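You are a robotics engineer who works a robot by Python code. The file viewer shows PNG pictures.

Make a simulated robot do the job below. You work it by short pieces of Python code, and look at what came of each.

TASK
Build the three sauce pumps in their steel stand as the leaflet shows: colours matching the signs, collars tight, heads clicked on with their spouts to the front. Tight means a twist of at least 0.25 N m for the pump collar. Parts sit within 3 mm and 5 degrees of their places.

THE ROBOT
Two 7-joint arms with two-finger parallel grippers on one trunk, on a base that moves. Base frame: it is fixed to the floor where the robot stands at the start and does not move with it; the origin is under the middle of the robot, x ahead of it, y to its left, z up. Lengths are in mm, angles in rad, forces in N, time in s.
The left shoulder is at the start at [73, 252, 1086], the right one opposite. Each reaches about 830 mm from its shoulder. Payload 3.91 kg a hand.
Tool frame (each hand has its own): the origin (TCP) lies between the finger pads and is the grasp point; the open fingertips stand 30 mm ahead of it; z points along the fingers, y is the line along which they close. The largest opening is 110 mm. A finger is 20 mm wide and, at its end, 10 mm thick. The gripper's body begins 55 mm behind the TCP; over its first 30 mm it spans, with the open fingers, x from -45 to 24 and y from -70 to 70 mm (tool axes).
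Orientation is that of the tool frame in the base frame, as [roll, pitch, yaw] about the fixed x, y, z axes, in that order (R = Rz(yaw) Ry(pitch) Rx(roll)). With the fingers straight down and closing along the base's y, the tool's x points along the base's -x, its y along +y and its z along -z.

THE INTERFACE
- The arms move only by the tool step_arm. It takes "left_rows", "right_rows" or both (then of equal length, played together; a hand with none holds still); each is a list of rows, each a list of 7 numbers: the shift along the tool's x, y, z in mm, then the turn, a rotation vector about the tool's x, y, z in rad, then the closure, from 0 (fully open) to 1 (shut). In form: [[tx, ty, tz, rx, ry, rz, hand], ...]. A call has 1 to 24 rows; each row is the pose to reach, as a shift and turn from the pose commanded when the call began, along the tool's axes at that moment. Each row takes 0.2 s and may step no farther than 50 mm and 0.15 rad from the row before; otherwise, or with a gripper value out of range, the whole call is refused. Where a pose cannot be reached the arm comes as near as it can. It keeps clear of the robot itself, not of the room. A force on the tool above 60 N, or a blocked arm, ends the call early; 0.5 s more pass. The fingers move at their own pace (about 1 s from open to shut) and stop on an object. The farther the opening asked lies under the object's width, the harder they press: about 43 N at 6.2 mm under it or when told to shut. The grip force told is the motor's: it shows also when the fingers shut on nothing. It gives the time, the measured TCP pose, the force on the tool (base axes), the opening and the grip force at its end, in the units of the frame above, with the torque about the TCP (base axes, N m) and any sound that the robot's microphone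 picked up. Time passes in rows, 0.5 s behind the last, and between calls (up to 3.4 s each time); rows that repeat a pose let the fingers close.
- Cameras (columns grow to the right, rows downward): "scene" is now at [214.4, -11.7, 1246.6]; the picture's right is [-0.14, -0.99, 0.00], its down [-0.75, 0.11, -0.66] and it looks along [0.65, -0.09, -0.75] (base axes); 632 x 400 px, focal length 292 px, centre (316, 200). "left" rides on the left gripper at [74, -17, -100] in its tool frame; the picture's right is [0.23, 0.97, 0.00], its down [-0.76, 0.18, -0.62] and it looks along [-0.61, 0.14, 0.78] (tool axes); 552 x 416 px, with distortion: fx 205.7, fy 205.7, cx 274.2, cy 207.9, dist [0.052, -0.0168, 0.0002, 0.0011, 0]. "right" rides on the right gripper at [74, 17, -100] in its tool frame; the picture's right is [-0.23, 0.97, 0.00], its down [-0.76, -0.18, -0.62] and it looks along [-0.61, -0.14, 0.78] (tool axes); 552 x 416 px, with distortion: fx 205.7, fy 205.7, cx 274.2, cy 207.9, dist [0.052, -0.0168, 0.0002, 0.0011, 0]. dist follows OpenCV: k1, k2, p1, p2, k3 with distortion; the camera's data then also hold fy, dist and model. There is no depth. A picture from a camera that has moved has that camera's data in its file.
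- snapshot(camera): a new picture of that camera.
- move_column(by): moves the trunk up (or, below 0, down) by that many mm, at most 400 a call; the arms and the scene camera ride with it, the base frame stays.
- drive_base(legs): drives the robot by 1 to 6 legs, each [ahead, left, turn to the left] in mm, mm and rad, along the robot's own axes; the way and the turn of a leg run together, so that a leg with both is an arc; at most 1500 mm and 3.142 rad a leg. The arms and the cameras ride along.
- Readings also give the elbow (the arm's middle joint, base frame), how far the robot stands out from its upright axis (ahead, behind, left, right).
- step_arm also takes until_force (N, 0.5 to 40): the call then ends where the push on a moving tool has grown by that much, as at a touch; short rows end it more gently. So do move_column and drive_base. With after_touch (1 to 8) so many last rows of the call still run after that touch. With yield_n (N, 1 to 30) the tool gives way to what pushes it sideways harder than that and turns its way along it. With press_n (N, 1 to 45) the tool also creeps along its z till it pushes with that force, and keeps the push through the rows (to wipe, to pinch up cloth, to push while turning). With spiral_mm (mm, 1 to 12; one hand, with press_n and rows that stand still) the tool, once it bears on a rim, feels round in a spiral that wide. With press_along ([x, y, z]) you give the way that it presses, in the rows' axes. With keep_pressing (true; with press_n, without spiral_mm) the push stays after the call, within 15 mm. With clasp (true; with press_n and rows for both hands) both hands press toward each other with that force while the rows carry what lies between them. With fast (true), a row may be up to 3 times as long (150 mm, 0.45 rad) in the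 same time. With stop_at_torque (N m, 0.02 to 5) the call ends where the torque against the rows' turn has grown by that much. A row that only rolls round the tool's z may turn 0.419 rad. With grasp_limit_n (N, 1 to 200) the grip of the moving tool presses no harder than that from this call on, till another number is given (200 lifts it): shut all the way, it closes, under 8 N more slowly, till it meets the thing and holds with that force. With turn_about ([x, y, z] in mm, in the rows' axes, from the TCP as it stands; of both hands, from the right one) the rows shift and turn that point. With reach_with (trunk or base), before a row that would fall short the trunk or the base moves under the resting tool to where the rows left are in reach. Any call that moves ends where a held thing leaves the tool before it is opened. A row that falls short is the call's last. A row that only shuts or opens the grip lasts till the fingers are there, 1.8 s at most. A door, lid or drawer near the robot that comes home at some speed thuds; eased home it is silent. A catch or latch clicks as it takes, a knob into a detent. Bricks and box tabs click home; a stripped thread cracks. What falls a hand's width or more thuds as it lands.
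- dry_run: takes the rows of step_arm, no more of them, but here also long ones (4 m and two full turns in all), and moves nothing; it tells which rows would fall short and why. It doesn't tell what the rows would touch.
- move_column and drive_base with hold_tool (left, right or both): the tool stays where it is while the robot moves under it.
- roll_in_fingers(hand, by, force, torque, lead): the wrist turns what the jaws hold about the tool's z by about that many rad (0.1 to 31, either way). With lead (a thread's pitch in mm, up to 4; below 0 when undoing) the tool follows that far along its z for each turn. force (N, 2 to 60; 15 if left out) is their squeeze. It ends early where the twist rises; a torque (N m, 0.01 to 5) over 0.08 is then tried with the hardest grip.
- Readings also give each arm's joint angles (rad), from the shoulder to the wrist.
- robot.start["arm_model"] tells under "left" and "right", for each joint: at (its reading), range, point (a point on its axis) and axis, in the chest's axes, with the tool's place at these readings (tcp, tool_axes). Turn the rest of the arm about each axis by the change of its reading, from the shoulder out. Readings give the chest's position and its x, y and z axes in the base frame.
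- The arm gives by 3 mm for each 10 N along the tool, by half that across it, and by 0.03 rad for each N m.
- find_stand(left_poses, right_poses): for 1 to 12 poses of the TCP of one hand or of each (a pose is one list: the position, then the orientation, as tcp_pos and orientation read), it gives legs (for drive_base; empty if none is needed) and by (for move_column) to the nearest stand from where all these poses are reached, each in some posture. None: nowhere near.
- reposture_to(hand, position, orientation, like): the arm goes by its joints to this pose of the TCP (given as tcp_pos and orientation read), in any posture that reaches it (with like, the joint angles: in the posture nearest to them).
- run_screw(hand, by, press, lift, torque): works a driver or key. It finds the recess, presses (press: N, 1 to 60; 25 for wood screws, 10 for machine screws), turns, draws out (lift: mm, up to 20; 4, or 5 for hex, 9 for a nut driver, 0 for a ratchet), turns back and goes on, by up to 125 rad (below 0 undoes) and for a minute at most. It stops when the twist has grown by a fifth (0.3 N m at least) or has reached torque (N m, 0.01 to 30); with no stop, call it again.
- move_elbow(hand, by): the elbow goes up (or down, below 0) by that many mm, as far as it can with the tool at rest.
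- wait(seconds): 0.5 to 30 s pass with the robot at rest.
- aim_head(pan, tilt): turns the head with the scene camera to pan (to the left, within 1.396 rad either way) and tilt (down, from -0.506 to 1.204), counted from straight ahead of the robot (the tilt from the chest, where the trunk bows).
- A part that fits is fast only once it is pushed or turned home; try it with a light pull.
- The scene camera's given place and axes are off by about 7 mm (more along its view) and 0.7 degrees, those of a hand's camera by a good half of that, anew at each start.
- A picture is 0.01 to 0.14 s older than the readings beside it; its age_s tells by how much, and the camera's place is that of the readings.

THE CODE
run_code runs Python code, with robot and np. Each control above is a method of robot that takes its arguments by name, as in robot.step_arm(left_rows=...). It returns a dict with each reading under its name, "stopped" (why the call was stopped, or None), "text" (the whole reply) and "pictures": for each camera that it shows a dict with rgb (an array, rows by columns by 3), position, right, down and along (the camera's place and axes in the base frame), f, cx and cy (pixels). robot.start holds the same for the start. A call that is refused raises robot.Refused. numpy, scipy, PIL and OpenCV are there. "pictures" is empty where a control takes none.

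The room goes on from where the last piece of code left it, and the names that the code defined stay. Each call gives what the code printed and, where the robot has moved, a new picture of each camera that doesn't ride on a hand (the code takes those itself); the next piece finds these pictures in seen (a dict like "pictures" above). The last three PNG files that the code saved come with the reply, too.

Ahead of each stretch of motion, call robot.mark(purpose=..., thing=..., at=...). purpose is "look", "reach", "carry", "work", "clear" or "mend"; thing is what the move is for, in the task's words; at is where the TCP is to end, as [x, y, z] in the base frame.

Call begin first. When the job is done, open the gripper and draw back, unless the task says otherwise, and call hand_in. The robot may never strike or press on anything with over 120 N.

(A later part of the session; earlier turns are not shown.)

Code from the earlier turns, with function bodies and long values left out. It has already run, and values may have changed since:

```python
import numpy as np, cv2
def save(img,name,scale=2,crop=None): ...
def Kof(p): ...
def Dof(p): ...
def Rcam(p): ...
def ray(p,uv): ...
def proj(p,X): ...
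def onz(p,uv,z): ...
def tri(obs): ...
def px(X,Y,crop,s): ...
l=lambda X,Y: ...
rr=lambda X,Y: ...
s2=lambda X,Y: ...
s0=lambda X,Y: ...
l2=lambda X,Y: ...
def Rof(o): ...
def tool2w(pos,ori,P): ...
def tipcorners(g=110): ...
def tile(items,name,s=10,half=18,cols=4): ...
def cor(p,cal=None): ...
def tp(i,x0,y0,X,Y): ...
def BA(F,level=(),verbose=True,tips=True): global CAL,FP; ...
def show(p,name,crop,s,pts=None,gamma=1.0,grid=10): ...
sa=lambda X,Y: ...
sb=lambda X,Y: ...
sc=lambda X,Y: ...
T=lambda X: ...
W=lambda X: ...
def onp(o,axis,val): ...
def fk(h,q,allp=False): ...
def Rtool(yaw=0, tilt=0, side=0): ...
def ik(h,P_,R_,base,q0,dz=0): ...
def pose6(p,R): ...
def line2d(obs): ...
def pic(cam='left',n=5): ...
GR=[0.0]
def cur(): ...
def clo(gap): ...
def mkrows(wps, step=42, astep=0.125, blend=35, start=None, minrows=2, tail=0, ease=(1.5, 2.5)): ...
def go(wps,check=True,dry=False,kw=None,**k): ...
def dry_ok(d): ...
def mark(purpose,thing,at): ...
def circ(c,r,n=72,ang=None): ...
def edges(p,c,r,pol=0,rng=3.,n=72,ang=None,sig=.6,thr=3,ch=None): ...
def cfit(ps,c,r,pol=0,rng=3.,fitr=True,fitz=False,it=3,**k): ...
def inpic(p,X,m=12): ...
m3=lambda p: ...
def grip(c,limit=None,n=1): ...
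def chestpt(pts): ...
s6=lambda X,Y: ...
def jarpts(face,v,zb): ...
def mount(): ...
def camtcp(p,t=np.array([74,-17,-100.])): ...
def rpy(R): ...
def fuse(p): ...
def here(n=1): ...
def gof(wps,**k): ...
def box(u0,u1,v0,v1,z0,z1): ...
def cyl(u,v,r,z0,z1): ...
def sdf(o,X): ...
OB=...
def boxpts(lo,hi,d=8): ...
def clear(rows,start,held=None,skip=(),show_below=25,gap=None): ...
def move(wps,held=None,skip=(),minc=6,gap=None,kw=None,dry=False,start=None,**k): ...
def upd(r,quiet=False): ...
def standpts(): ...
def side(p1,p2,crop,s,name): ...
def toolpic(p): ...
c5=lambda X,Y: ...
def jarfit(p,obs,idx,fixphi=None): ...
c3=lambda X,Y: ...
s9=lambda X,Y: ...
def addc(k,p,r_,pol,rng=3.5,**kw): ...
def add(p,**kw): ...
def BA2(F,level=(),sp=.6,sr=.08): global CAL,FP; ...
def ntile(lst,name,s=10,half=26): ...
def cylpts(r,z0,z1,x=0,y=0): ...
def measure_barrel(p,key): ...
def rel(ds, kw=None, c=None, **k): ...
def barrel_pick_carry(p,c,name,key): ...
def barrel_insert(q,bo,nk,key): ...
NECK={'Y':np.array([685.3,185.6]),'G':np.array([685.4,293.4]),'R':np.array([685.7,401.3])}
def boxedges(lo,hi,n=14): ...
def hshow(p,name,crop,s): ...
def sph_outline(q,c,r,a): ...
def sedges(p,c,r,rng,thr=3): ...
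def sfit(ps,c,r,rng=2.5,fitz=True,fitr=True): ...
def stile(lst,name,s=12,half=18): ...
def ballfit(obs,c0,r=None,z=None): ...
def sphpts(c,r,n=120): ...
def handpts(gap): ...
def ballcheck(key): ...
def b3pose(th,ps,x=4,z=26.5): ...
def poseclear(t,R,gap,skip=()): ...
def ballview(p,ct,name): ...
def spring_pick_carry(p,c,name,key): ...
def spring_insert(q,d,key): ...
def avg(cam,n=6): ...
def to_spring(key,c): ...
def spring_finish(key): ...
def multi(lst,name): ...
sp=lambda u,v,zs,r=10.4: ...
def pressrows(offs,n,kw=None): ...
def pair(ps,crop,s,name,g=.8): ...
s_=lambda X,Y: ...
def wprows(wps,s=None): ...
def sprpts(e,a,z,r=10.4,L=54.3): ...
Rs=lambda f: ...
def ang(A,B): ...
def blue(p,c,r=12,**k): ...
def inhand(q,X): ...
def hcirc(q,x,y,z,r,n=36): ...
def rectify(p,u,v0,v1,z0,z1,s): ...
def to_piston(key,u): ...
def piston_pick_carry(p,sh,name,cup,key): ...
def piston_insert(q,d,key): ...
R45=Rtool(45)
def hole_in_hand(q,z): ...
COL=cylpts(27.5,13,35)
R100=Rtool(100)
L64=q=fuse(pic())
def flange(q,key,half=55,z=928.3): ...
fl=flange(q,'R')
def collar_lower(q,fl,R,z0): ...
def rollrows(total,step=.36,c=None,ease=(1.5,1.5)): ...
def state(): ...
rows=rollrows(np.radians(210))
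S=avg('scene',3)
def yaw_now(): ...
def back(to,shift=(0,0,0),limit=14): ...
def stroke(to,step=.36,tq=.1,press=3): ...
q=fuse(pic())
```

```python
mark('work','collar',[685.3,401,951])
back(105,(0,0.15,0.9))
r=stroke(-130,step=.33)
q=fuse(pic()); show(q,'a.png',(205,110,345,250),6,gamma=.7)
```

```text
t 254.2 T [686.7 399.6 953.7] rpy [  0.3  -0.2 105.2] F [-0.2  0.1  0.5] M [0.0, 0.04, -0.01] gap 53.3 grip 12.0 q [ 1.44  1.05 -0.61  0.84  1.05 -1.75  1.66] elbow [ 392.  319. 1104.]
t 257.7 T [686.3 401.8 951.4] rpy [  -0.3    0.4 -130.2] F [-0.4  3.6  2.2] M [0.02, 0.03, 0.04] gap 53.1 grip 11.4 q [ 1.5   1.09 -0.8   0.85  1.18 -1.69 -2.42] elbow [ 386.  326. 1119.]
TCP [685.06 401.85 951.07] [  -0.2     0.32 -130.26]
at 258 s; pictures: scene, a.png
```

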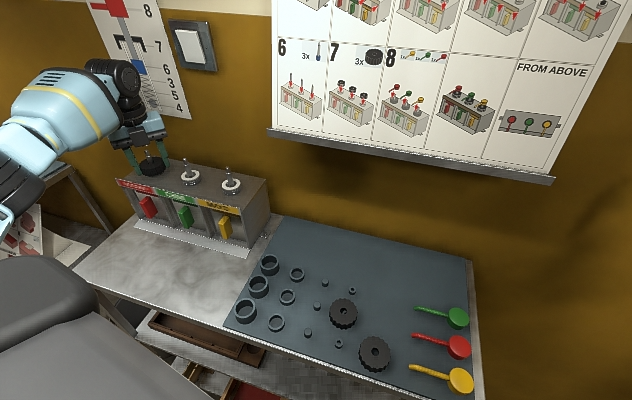

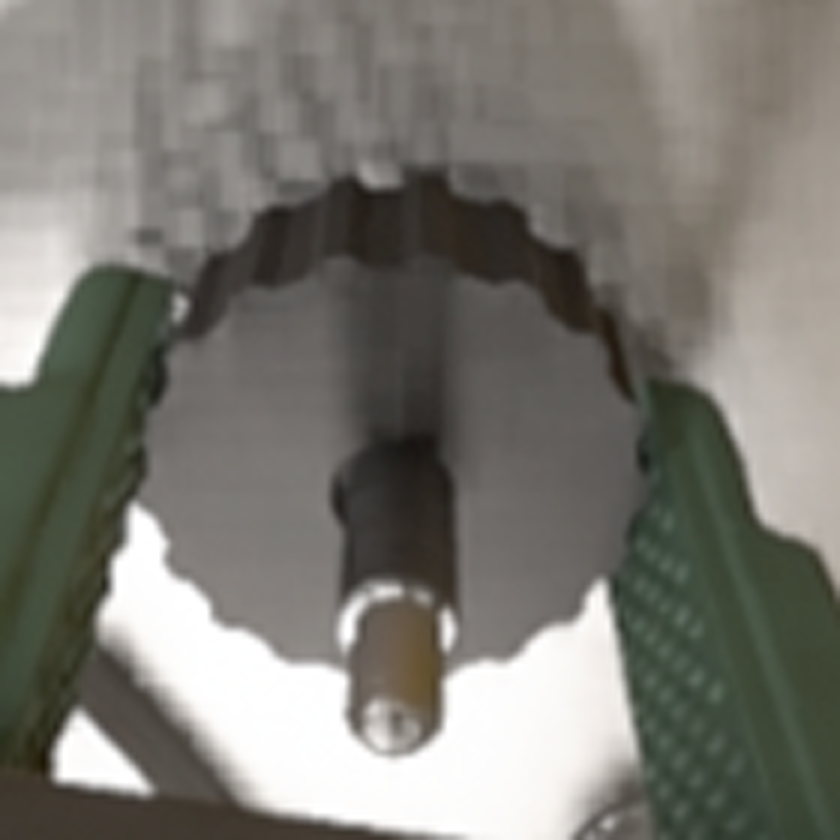

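```python
mark('work','collar',[685.3,401,949])
back(105,(0,0.6,0.9))
r=stroke(-130,step=.22)
q=fuse(pic()); show(q,'a.png',(205,110,345,250),6,gamma=.7)
S=avg('scene',3); S['cam']='scene'; show(S,'b.png',(115,110,195,200),10,gamma=.8)
```

```text
t 261.7 T [686.7 398.4 949.7] rpy [  0.   -0.2 105. ] F [-2.2 -1.5 -0.3] M [-0.04, 0.04, -0.03] gap 53.9 grip 12.1 q [ 1.37  0.99 -0.41  0.84  0.9  -1.8   1.61] elbow [ 395.  311. 1091.]
t 266.3 T [686.5 401.7 947.7] rpy [  -0.2    0.3 -130. ] F [0.6 3.1 4. ] M [-0.02, 0.02, 0.03] gap 53.9 grip 11.8 q [ 1.46  1.07 -0.7   0.84  1.12 -1.7  -2.44] elbow [ 391.  327. 1109.]
TCP [686.23 401.46 947.85] [  -0.14    0.28 -130.02]
at 266 s; pictures: scene, a.png, b.png
```

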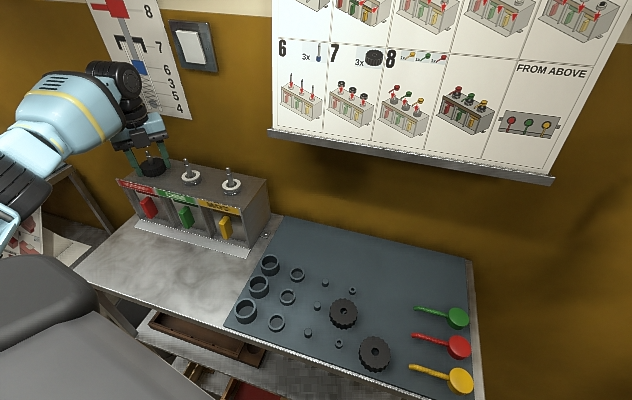

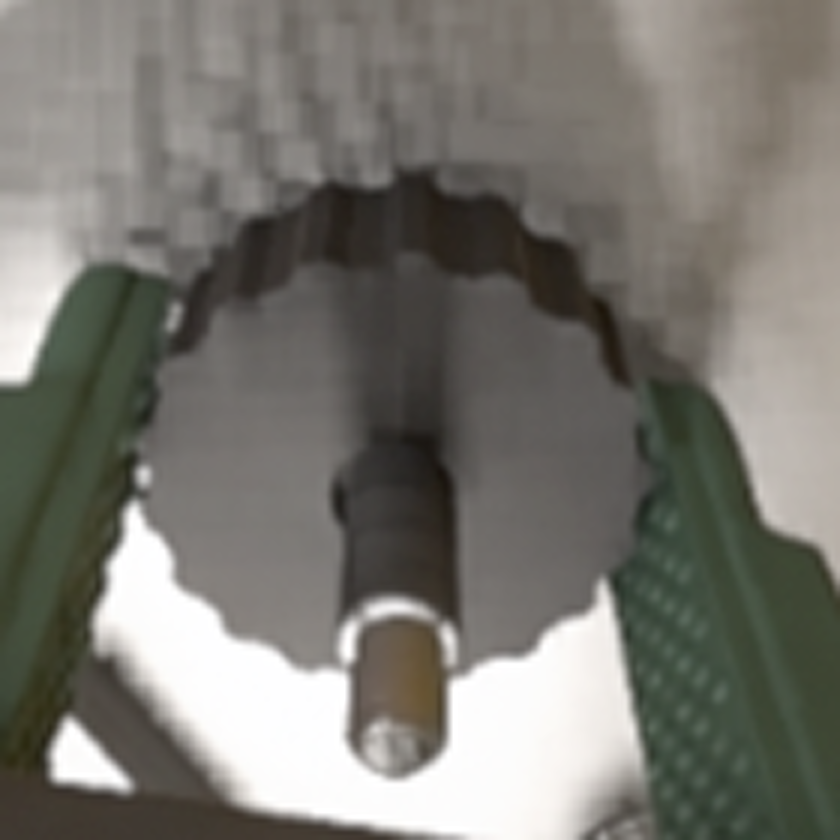

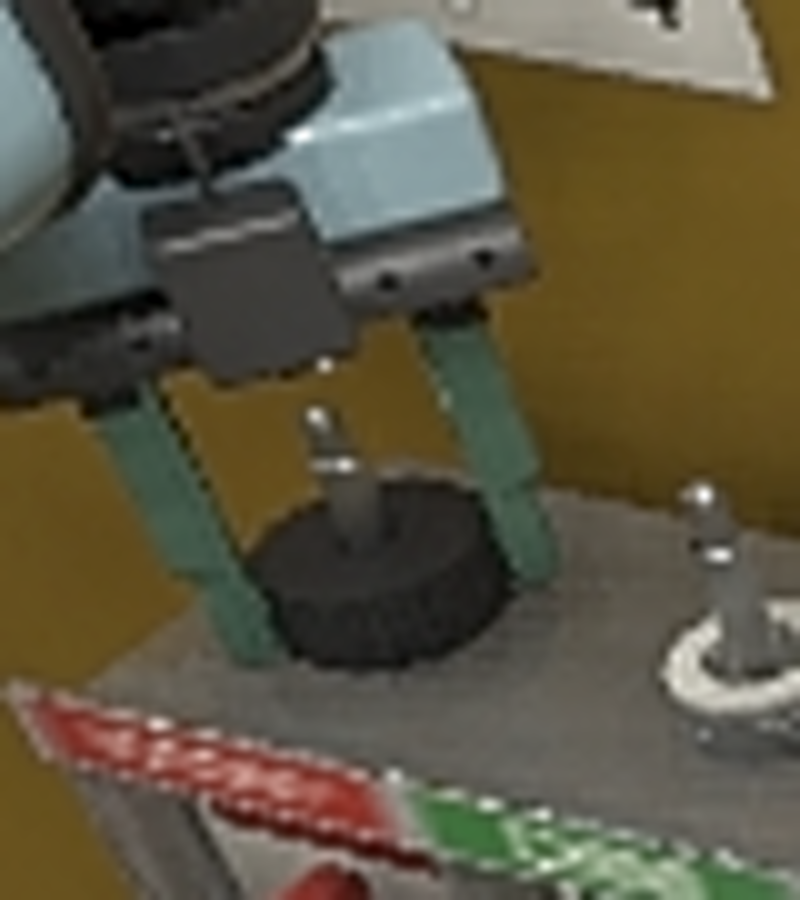

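```python
def back(to,shift=(0,0,0),limit=14,step=.36):
    p,R=here(); y=rpy(R)[2]; s=list(map(float,R.T@W(shift))); o=clo(64)
    rr=rollrows(np.radians(y-to),step=step,ease=(1.2,2.5))
    rows=[s+[0,0,0,o]]+[s+r[3:6]+[o] for r in rr]; rows.append(rows[-1][:6]+[1.0])
    r=robot.step_arm(left_rows=rows,grasp_limit_n=limit); GR[0]=1.0; return upd(r)
mark('work','collar',[685.3,401,947])
back(60,(-0.2,0.6,1.3))
r=stroke(-125,step=.16)
q=fuse(pic()); show(q,'a.png',(205,110,345,250),6,gamma=.7)
```

```text
t 270.3 T [686.6 402.1 947.9] rpy [ 0.2  0.1 60.4] F [0.2 0.5 0.3] M [0.06, -0.01, 0.03] gap 53.2 grip 12.5 q [ 1.36  0.98 -0.36  0.84  0.86 -1.81  0.82] elbow [ 396.  307. 1088.]
t 275.1 T [685.4 400.1 945.7] rpy [  -0.    -0.2 -112.3] F [0.3 0.2 0.6] M [-0.02, -0.08, -0.19] gap 52.5 grip 12.7 q [ 1.43  1.05 -0.61  0.84  1.06 -1.73 -2.14] elbow [ 388.  321. 1104.]
   > stopped in row 22 (left hand): the torque grew by the amount asked; the commanded pose is now the measured one
TCP [685.07 400.77 945.86] [   0.02   -0.17 -112.22]
at 275 s; pictures: scene, a.png
```

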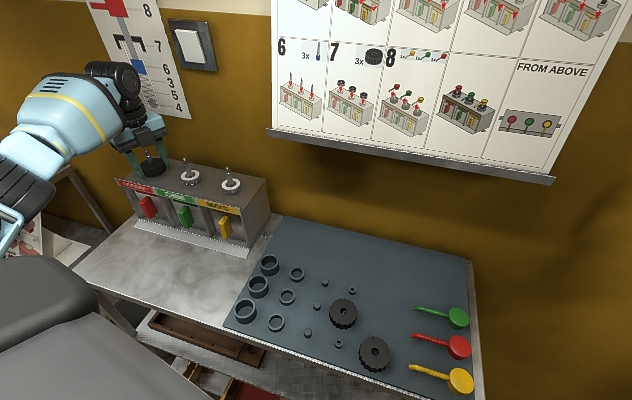

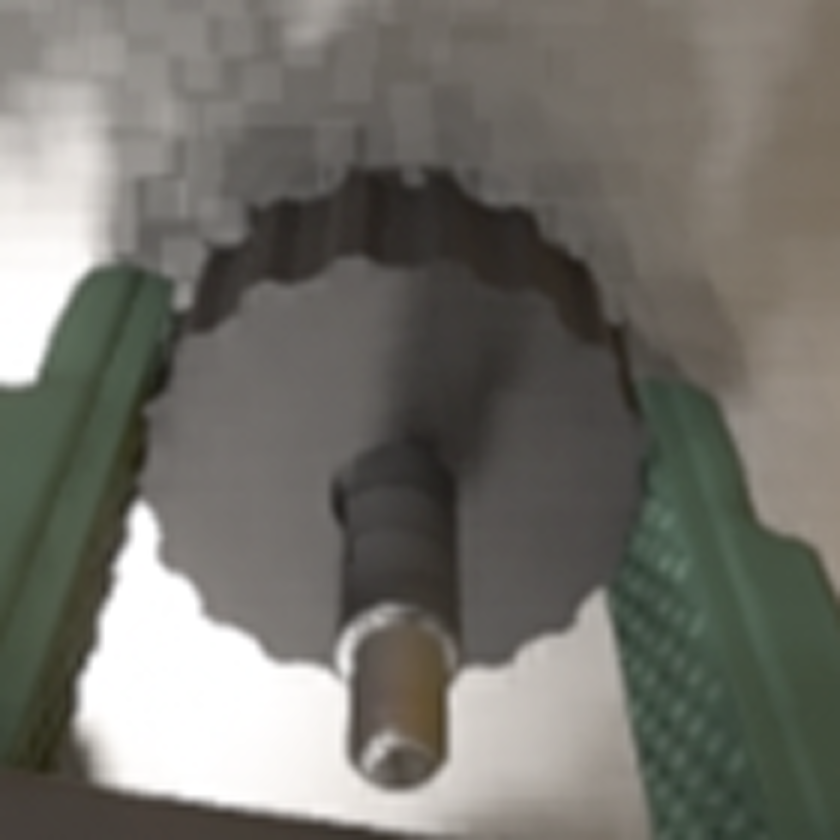

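```python
def snug(a,n=4,tq=.65,limit=28):
    rows=[[0,0,0,0,0,float(a*k/n),1.0] for k in range(1,n+1)]; rows+=[rows[-1]]*2
    r=upd(robot.step_arm(left_rows=rows,grasp_limit_n=limit,stop_at_torque=tq)); return r
mark('work','collar',[685.3,401,946])
r=snug(.07); print(r['text']); q=state()
show(q,'a.png',(205,110,345,250),6,gamma=.7)
```

```text
t 276.7 T [685.4 400.1 945.7] rpy [  -0.     0.  -115.6] F [ 0.9 -1.2  0.5] M [0.16, 0.1, 0.29] gap 52.3 grip 24.7 q [ 1.43  1.05 -0.62  0.84  1.06 -1.73 -2.2 ] elbow [ 388.  321. 1104.]
time_s: 276.7
left_tcp_pos: [705.7, 363.1, 945.7]
left_orientation: [-3.141, 0.0, 1.07]
left_force: [0.8, -1.2, 0.5]
left_mean force: [-0.77, -0.47, -0.23]
left_ft_torque: [0.16, 0.1, 0.29]
left_finger_gap: 52.3
left_grasp_force: 24.7
left_joint angles: [1.429, 1.054, -0.616, 0.843, 1.061, -1.731, -2.199]
left_elbow: [404.4, 299.7, 1104.2]
right_tcp_pos: [455.9, -640.9, 1168.2]
right_orientation: [3.14, -0.002, 2.891]
right_force: [1.3, -1.0, -0.4]
right_mean force: [-0.17, 0.44, 0.17]
right_ft_torque: [-0.03, -0.02, 0.04]
right_finger_gap: 109.8
right_grasp_force: 0.2
right_joint angles: [-0.194, 2.358, 0.651, 1.56, 2.203, -1.485, 0.436]
right_elbow: [148.5, -674.5, 1365.9]
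left joints allow a turn about the tool's z of: [0.698, -5.411]
trunk travel left (down, up): [-434.0, 80.0]
robot x, y, heading: [60.0, -161.8, -0.245]
stands out: [555.0, 280.0, 771.0, 554.0]
chest position: [94.3, -171.2, 1180.8]
chest axes: [[0.8921, -0.2289, -0.3897], [0.2485, 0.9686, 0.0], [0.3774, -0.0969, 0.921]]
head pan, tilt: [0.499, 0.723]
TCP [685.62 400.36 945.95] [   0.05   -0.06 -115.65]
at 277 s; pictures: scene, a.png
```

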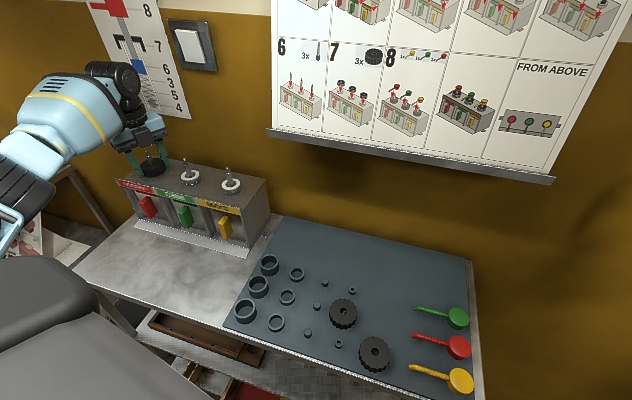

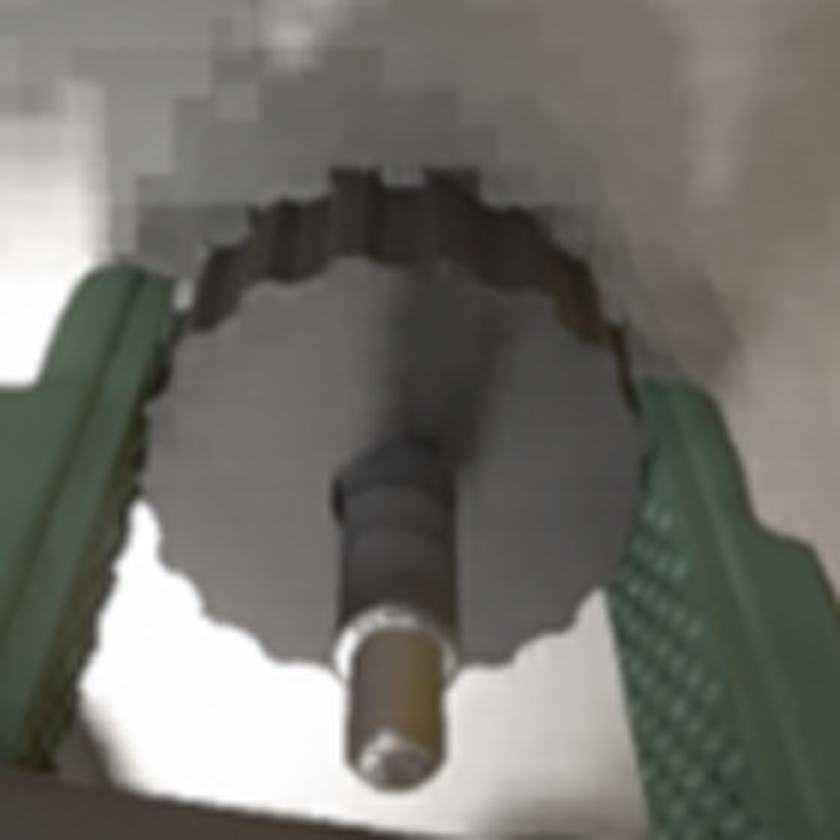

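```python
r=snug(.09,tq=.25); q=state()
show(q,'a.png',(205,110,345,250),6,gamma=.7)
S=avg('scene',3); S['cam']='scene'; show(S,'b.png',(105,120,285,260),6,gamma=.8)
```

```text
t 278.0 T [685.4 400.2 945.7] rpy [  -0.     0.  -118.3] F [-1.3 -0.6 -0.1] M [-0.14, -0.49, -0.06] gap 52.3 grip 25.1 q [ 1.43  1.05 -0.62  0.84  1.06 -1.73 -2.24] elbow [ 388.  321. 1104.]
   > stopped in row 3 (left hand): the torque grew by the amount asked; the commanded pose is now the measured one
TCP [685.76 400.48 945.94] [   0.01   -0.1  -118.21]
at 278 s; pictures: scene, a.png, b.png
```

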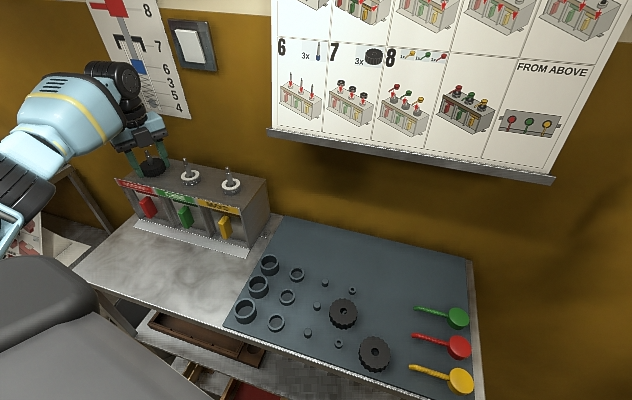

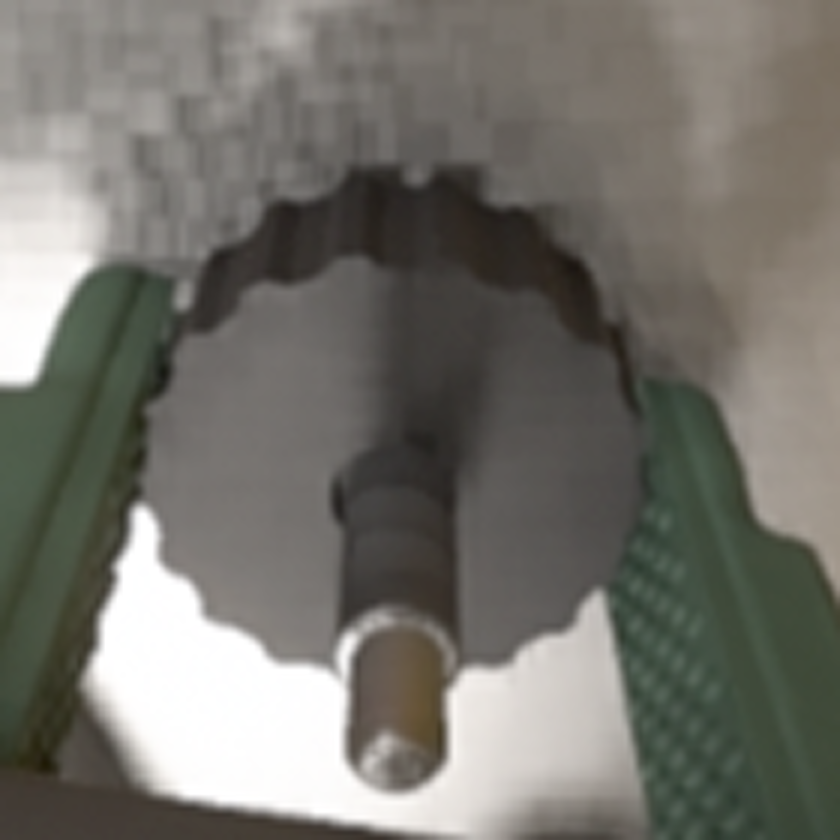

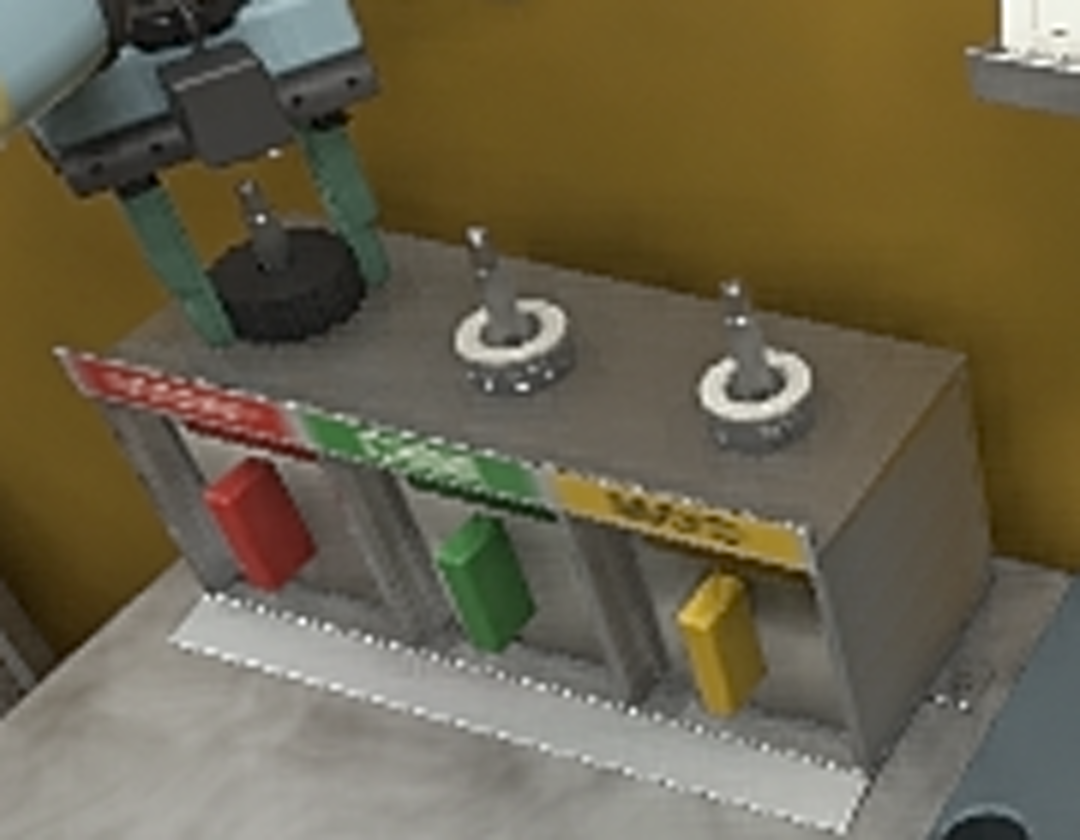

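```python
OB['neckR']=cyl(685.4,400.8,28,900,935)
def leave_collar_to(key,c,yawend=45,z=860,gap=70):
    n=NECK[key]; t=T(here()[0]); y=yaw_now()
    mark('clear','collar',[*n,1012])
    # open first, on the spot, then one flowing path
    p,R=here(); ys=lambda f:Rtool(y+(yawend-y)*f)
    w=[([t[0],t[1],t[2]+1],R,clo(64),0.1),([n[0]-2,n[1]-2,1006],ys(.1),clo(66),14),([n[0]-55,n[1]-35,1016],ys(.25),None,30),([min(580,c[0]+45),min(125,n[1]-80),1000],ys(.55),clo(gap),45),([c[0]+4,c[1]+55,910],ys(.92),None,40),([*c,z],ys(1),None)]
    return w
w=leave_collar_to('R',(531,-126.2))
rows=move(w,step=48,astep=.145,dry=True); print(np.round(rows[:4],2))
```

```text
rows 22 clearances [(-16.5, 'finger', 'neckR', 1), (1.9, 'finger', 'rodR', 1), (7.5, 'finger', 'stand', 1), (14.1, 'finger', 'sign', 1), (21.5, 'body', 'wall', 1), (22.8, 'finger', 'collar2', 22), (23.7, 'finger', 'rodG', 8)]
[[ -0.44  -0.23 -10.18  -0.     0.    -0.04   0.42]
 [ -1.83  -0.95 -39.55  -0.     0.    -0.19   0.41]
 [ -8.86  -4.95 -60.01  -0.     0.    -0.33   0.4 ]
 [-26.16 -14.88 -64.33  -0.     0.    -0.47   0.4 ]]
at 278 s; pictures: scene
```

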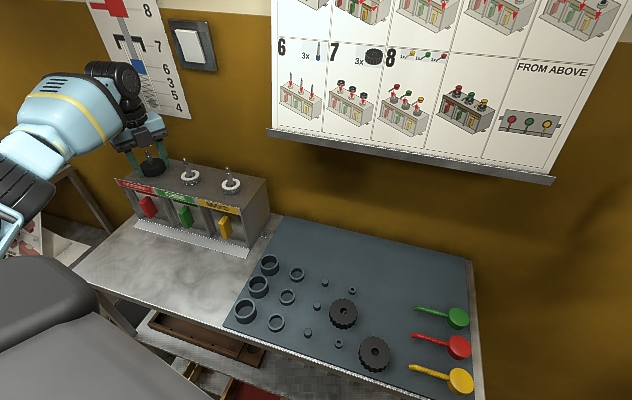

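```python
def leave_collar_to(key,c,what='collar',yawend=45,z=860,gap=70,zat=822):
    n=NECK[key]; mark('clear','collar',[*n,1012]); grip(clo(65))
    p,R=here(); y=rpy(R)[2]; ys=lambda f:Rtool(y+(yawend-y)*f)
    w=[([n[0]-1,n[1]-1,1006],ys(.06),None,14),([n[0]-55,n[1]-min(35,n[1]-160),1016],ys(.22),None,30),([min(580,c[0]+45),min(125,n[1]-80),1000],ys(.52),clo(gap),45),([c[0]+4,c[1]+55,910],ys(.92),None,40),([*c,z],ys(1),None)]
    mark('reach',what,[*c,zat])
    move(w,step=48,astep=.145,minc=2.5,start=(p,R))
    p=fuse(pic()); print(T(p['tcp']).round(1),rpy(p['R'])); return p
L67=p=leave_collar_to('R',(531,-126.2))
h=cfit(p,[531,-126.2,809],6.7,1,rng=3); print(h)
show(p,'a.png',(215,85,335,205),7,gamma=.6,pts=np.r_[circ(h[0],h[1],24),circ(h[0],27.4,72)])
S=avg('scene',3); S['cam']='scene'; show(S,'b.png',(105,120,285,260),6,gamma=.8)
```

```text
t 278.7 T [685.4 400.1 945.7] rpy [  -0.     0.  -118.3] F [ 0.4 -0.4 -0.5] M [-0.02, 0.02, -0.03] gap 65.4 grip 0.0 q [ 1.43  1.05 -0.62  0.84  1.06 -1.73 -2.24] elbow [ 388.  321. 1104.]
rows 22 clearances [(5.0, 'finger', 'neckR', 1), (8.8, 'finger', 'stand', 1), (9.0, 'finger', 'rodR', 4), (14.1, 'finger', 'sign', 1), (21.5, 'body', 'wall', 1), (21.9, 'finger', 'rodG', 7), (22.8, 'finger', 'collar2', 22)]
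t 283.6 T [ 531.3 -125.3  860.1] rpy [-0.   0.2 45.1] F [-0.3 -0.  -0.7] M [-0.01, -0.03, 0.01] gap 69.1 grip 0.1 q [ 1.35  0.53 -1.18  1.86  1.08 -1.75  2.17] elbow [ 446.  170. 1008.]
[ 531.2 -125.2  861.2] [ 0.03  0.23 45.17]
(array([ 530.95365103, -126.37029018,  809.        ]), np.float64(6.735775284284708), np.float64(0.08409261281636848), 72)
at 284 s; pictures: scene, a.png, b.png
```

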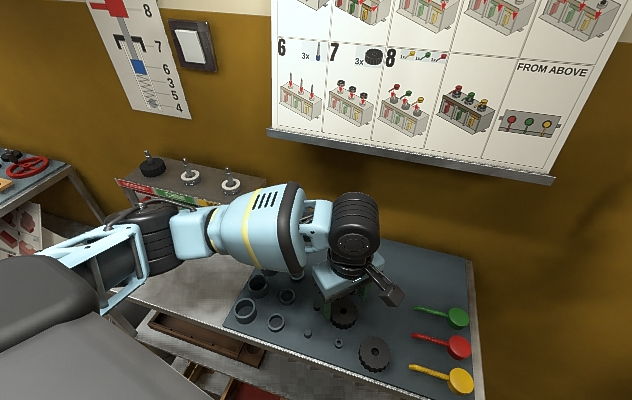

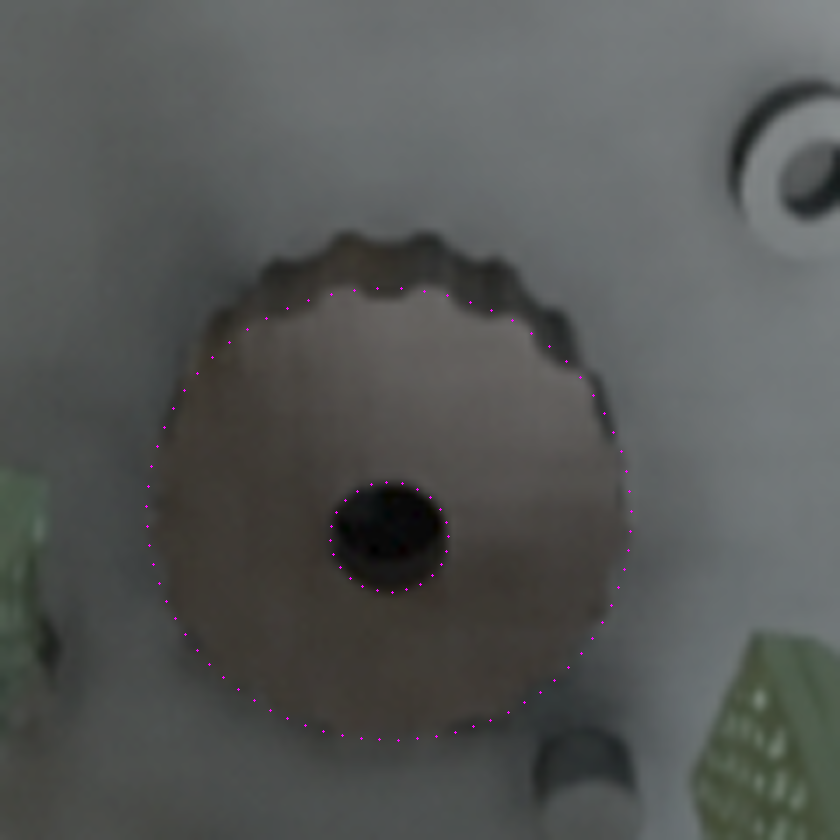

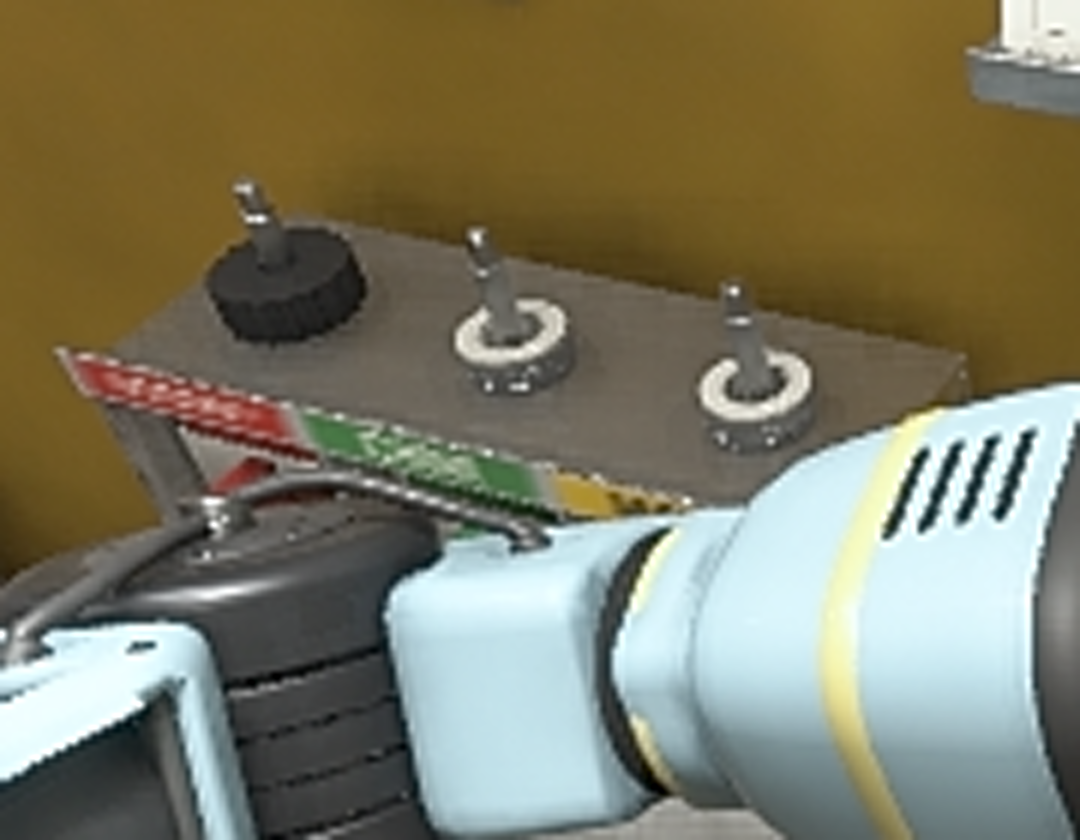

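```python
def collar_grip(p,h,name):
    move([([h[0][0],h[0][1],822.5],R45,clo(64))],start=(p['tcp'],p['R']),skip=(name,'mat'),step=25,minc=3)
    q=fuse(pic()); o,h2=hole_in_hand(q,809); print(T(q['tcp']),o,h2)
    dx=float(o[0]) if abs(o[0])>.5 else 0.; dy=float(o[1]) if abs(o[1])>.5 else 0.
    r=upd(robot.step_arm(left_rows=[[dx,dy,0,0,0,0,1.0]],grasp_limit_n=25)); GR[0]=1.0; OB.pop(name)
    q=fuse(pic()); o,h2=hole_in_hand(q,809); print(T(q['tcp']),o,h2)
    show(q,'a.png',(205,110,345,240),6,gamma=.6,pts=np.r_[circ(h2[0],h2[1],24),circ(h2[0],27.4,72)])
    return q
L68=q=collar_grip(L67,h,'collar2'); t=T(q['tcp'])
n=NECK['G']
for y in (100,90,80,70):
    w=[([t[0],t[1],865],R45,None,25),([550,-40,960],Rtool(50),None,45),([578,130,1015],Rtool(68),None,45),([650,265,1025],Rtool(y-5),None,30),([*n,1016],Rtool(y))]
    rows=move(w,held=COL,gap=55,step=47,skip=('mat','table'),dry=True)
```

```text
rows 4 clearances [(10.5, 'finger', 'table', 4), (22.1, 'finger', 'peg2', 3)]
t 284.9 T [ 531.9 -127.5  822.4] rpy [-0.2 -0.2 45.2] F [ 0.  -0.1  0.2] M [0.01, 0.02, -0.01] gap 64.1 grip 0.0 q [ 1.3   0.52 -1.22  1.8   1.   -1.68  2.14] elbow [438. 166. 994.]
[ 531.73476727 -127.18867918  822.24272253] [ 0.74297297  0.68672643 13.23916686] (array([ 530.77085936, -127.20664387,  809.        ]), np.float64(6.778849682934171), np.float64(0.06542454908974107), 72)
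t 285.9 T [ 531.7 -127.2  822.5] rpy [-0.2 -0.2 45.2] F [-0.5  0.7  0.3] M [-0.03, 0.03, 0.01] gap 52.3 grip 23.2 q [ 1.3   0.52 -1.22  1.81  1.   -1.68  2.14] elbow [438. 166. 994.]
[ 531.707635   -126.54180349  822.52882705] [-0.01918929  0.06565845 13.52895296] (array([ 531.73660161, -126.45667452,  809.        ]), np.float64(6.803842481499277), np.float64(0.059407809508624856), 72)
rows 14 clearances [(7.7, 'wrist', 'switch', 14), (10.2, 'held', 'rodG', 13), (15.5, 'finger', 'rodG', 13), (16.2, 'cam', 'switch', 14), (19.8, 'held', 'peg2', 2), (21.9, 'finger', 'peg2', 1), (23.9, 'body', 'wall', 14)]
rows 14 clearances [(7.8, 'wrist', 'switch', 14), (10.1, 'held', 'rodG', 13), (16.5, 'finger', 'rodG', 13), (19.7, 'held', 'peg2', 2), (21.9, 'finger', 'peg2', 1)]
rows 14 clearances [(7.2, 'wrist', 'switch', 14), (10.1, 'held', 'rodG', 13), (18.3, 'finger', 'rodG', 13), (19.7, 'held', 'peg2', 2), (21.9, 'finger', 'peg2', 1), (23.9, 'body', 'wall', 14)]
rows 14 clearances [(8.4, 'wrist', 'switch', 14), (10.1, 'held', 'rodG', 13), (19.7, 'held', 'peg2', 2), (20.3, 'finger', 'rodG', 13), (21.9, 'finger', 'peg2', 1), (22.4, 'body', 'wall', 14)]
at 286 s; pictures: scene, a.png
```

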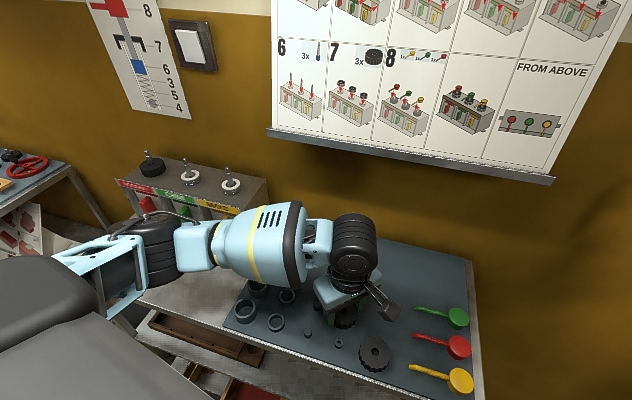

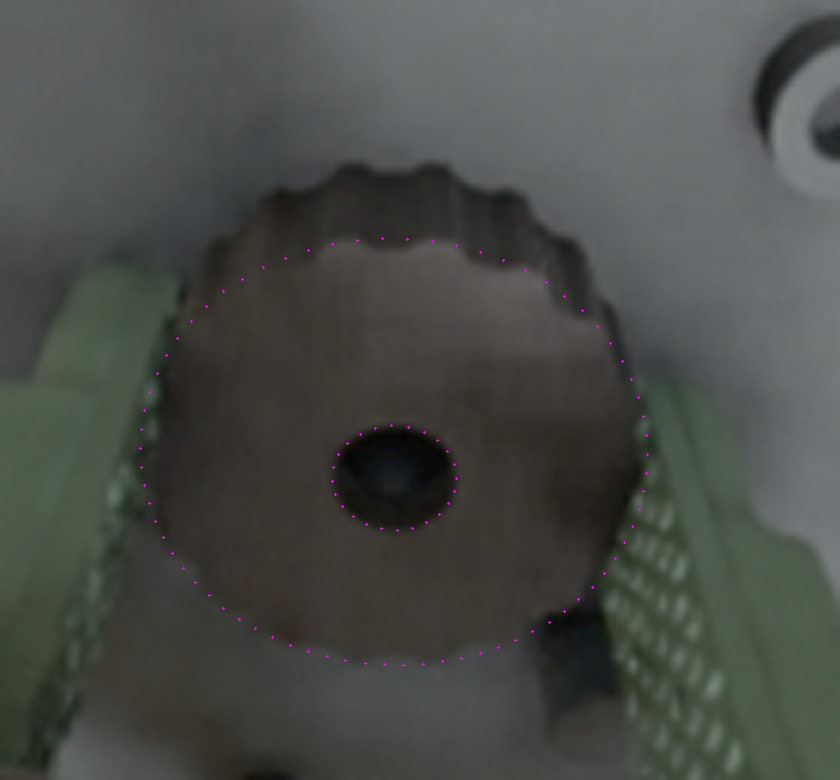

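```python
w=[([t[0],t[1],868],R45,None,22),([550,-40,960],Rtool(50),None,45),([578,130,1015],Rtool(68),None,45),([650,265,1025],Rtool(95),None,30),([n[0]-1,n[1]-.5,1016],R100)]
mark('carry','collar',[*n,1016])
move(w,held=COL,gap=55,step=47,skip=('mat','table'),minc=5)
L69=q=fuse(pic()); t=T(q['tcp']); print(t.round(2),rpy(q['R']))
print(hole_in_hand(q,t[2]-13.5))
fl=flange(q,'G'); print(fl)
show(q,'a.png',(215,85,335,215),7,gamma=.8,pts=np.r_[circ(fl[0],20.5,48),circ(fl[0],12.3,36)])
```

```text
rows 14 clearances [(8.7, 'wrist', 'switch', 14), (10.1, 'held', 'rodG', 13), (15.5, 'finger', 'rodG', 13), (17.1, 'cam', 'switch', 14), (20.3, 'held', 'peg2', 1), (21.9, 'finger', 'peg2', 1), (24.9, 'body', 'wall', 14)]
t 289.2 T [ 684.9  293.1 1014.9] rpy [ 0.2  0.1 99.7] F [-0.2  0.1  0.6] M [-0.01, 0.0, -0.01] gap 52.3 grip 23.0 q [ 1.68  1.14 -1.01  1.23  1.36 -1.8   1.97] elbow [ 386.  333. 1142.]
[ 684.52  293.82 1014.62] [ 0.13  0.02 99.77]
(array([ 0.23821165,  0.00315862, 13.50014379]), (array([ 684.52812708,  293.57025513, 1001.12132667]), np.float64(6.9098525894042195), np.float64(0.06886113136697157), 40))
(array([685.39157043, 292.68181751, 928.3       ]), 20.5, np.float64(0.1507491311314909), 56)
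at 289 s; pictures: scene, a.png
```

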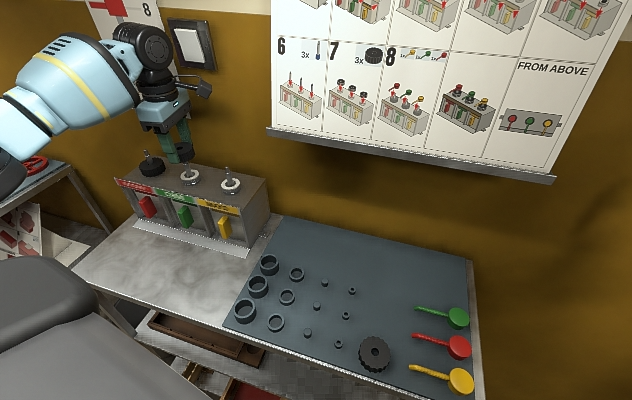

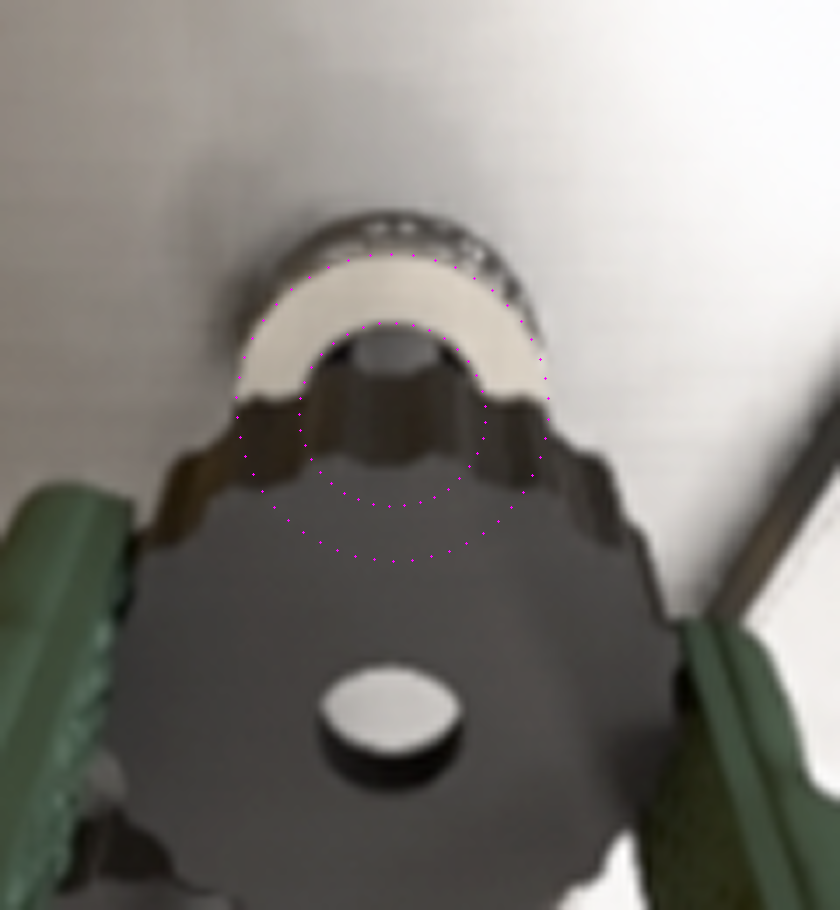

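```python
fl=(fl[0]+[-.1,.5,0],)
L70=q=collar_lower(L69,fl,R100,953); z=T(q['tcp'])[2]
if 957.5<z<961.2:
    mark('work','collar',[*NECK['G'],957])
    r=stroke(-130,step=.36,tq=.12,press=5)
    q=fuse(pic()); show(q,'b.png',(205,110,345,250),6,gamma=.7)
```

```text
t 291.5 T [686.3 290.5 982.9] rpy [  0.2  -0.1 100.2] F [0.3 0.8 0.1] M [0.02, 0.0, 0.02] gap 52.3 grip 23.0 q [ 1.61  1.14 -1.01  1.24  1.35 -1.73  1.98] elbow [ 386.  332. 1131.]
   > stopped in row 9 (left hand): the force on the tool changed by as much as was asked; the commanded pose now lies on the row's line, as far along as the tool got
[685.48 290.78 983.03] [  0.14  -0.04 100.22]
at 292 s; pictures: scene, a.png
```

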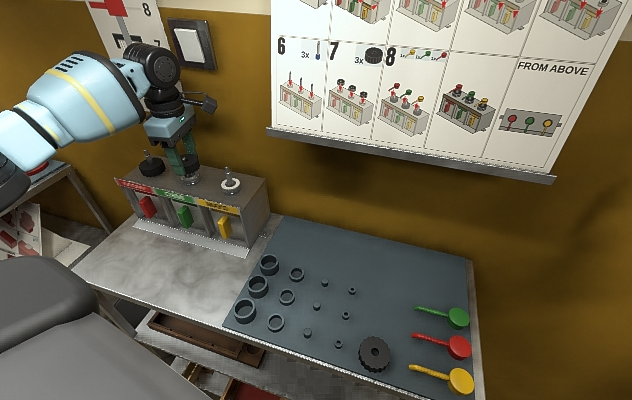

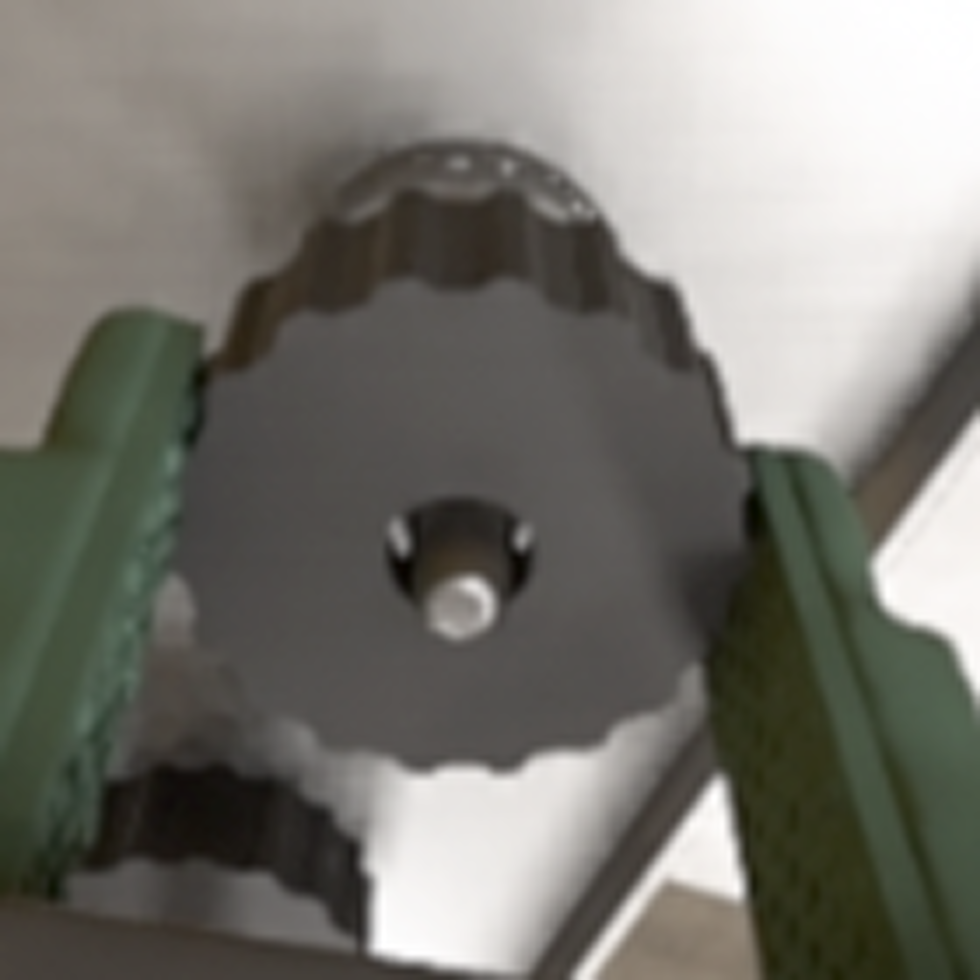

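```python
q=L70; t=T(q['tcp'])
crop=(245,115,300,210); 
pts=np.r_[hcirc(q,0.2,0,13.5,6.8),hcirc(q,0,0,t[2]-974,3.3,18),hcirc(q,0,0,t[2]-962,6,24)]
show(q,'a.png',(245,170,300,215),16,gamma=.7,pts=pts)
tip=px(461,606,(205,110),7); X=onp((q,tip),2,974); print('tip',X,'in hand',q['R'].T@(W(X)-q['tcp']))
# neck outline, compared with the same outline in the picture before
for P in (L69,L70,L64):
    key='R' if P is L64 else 'G'
    tt=T(P['position']); n=NECK[key]; a0=np.degrees(np.arctan2(tt[1]-n[1],tt[0]-n[0]))
    print(T(P['tcp']).round(1),cfit(P,[*n,912],21.3,1,rng=3,fitr=False,ang=a0+np.r_[-40:41:2]))
show(q,'b.png',(245,120,300,150),16,gamma=.9,pts=circ([*NECK['G'],912],21.3,72))
```

```text
tip [684.4 292.7 974. ] in hand [-2.07404044  0.69627638  9.03256626]
[ 684.5  293.8 1014.6] (array([685.46458316, 292.64433295, 912.        ]), 21.3, np.float64(0.06269131402707809), 41)
[685.5 290.8 983. ] (array([685.19875231, 292.36707674, 912.        ]), 21.3, np.float64(0.10214939949476101), 41)
[ 686.6  402.4 1014.4] (array([685.08000324, 401.40163172, 912.        ]), 21.3, np.float64(0.11046412042201313), 41)
at 292 s; pictures: a.png, b.png
```

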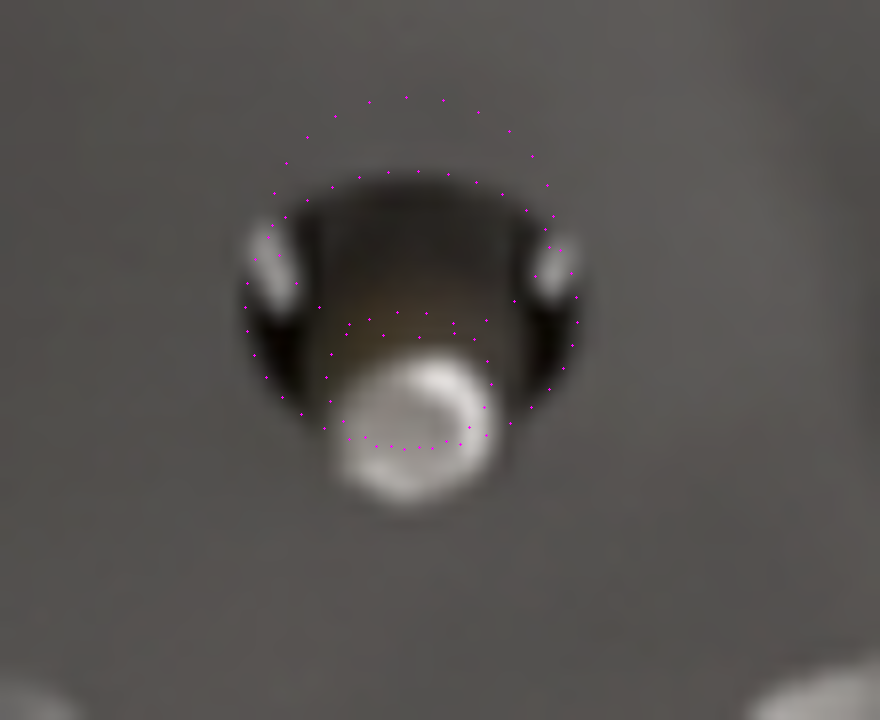

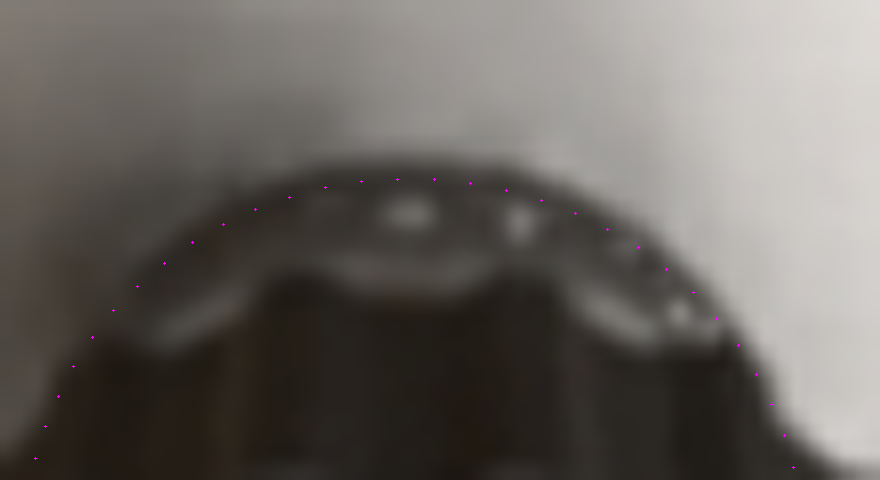

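```python
mark('carry','collar',[685,292.8,959])
r=rel([(-.6,2.0,0.3,.3),(-.6,2.0,953-t[2])],kw=dict(until_force=3),step=4,ease=(2,1.5))
L71=q=state(); z=T(q['tcp'])[2]
show(q,'a.png',(205,110,345,250),6,gamma=.7)
if 957.5<z<961.2:
    mark('work','collar',[*NECK['G'],957])
    r=stroke(-130,step=.36,tq=.12,press=5)
    q=fuse(pic()); show(q,'b.png',(205,110,345,250),6,gamma=.7)
```

```text
t 292.9 T [684.9 292.2 982.9] rpy [  0.2  -0.1 100.2] F [-0.3 -0.1  0. ] M [-0.01, 0.01, -0.01] gap 52.3 grip 22.9 q [ 1.61  1.14 -1.01  1.24  1.35 -1.73  1.98] elbow [ 384.  334. 1129.]
   > stopped in row 4 (left hand): the force on the tool changed by as much as was asked; the commanded pose now lies on the row's line, as far along as the tool got
TCP [684.84 292.27 982.84] [  0.16  -0.08 100.22]
at 293 s; pictures: scene, a.png
```

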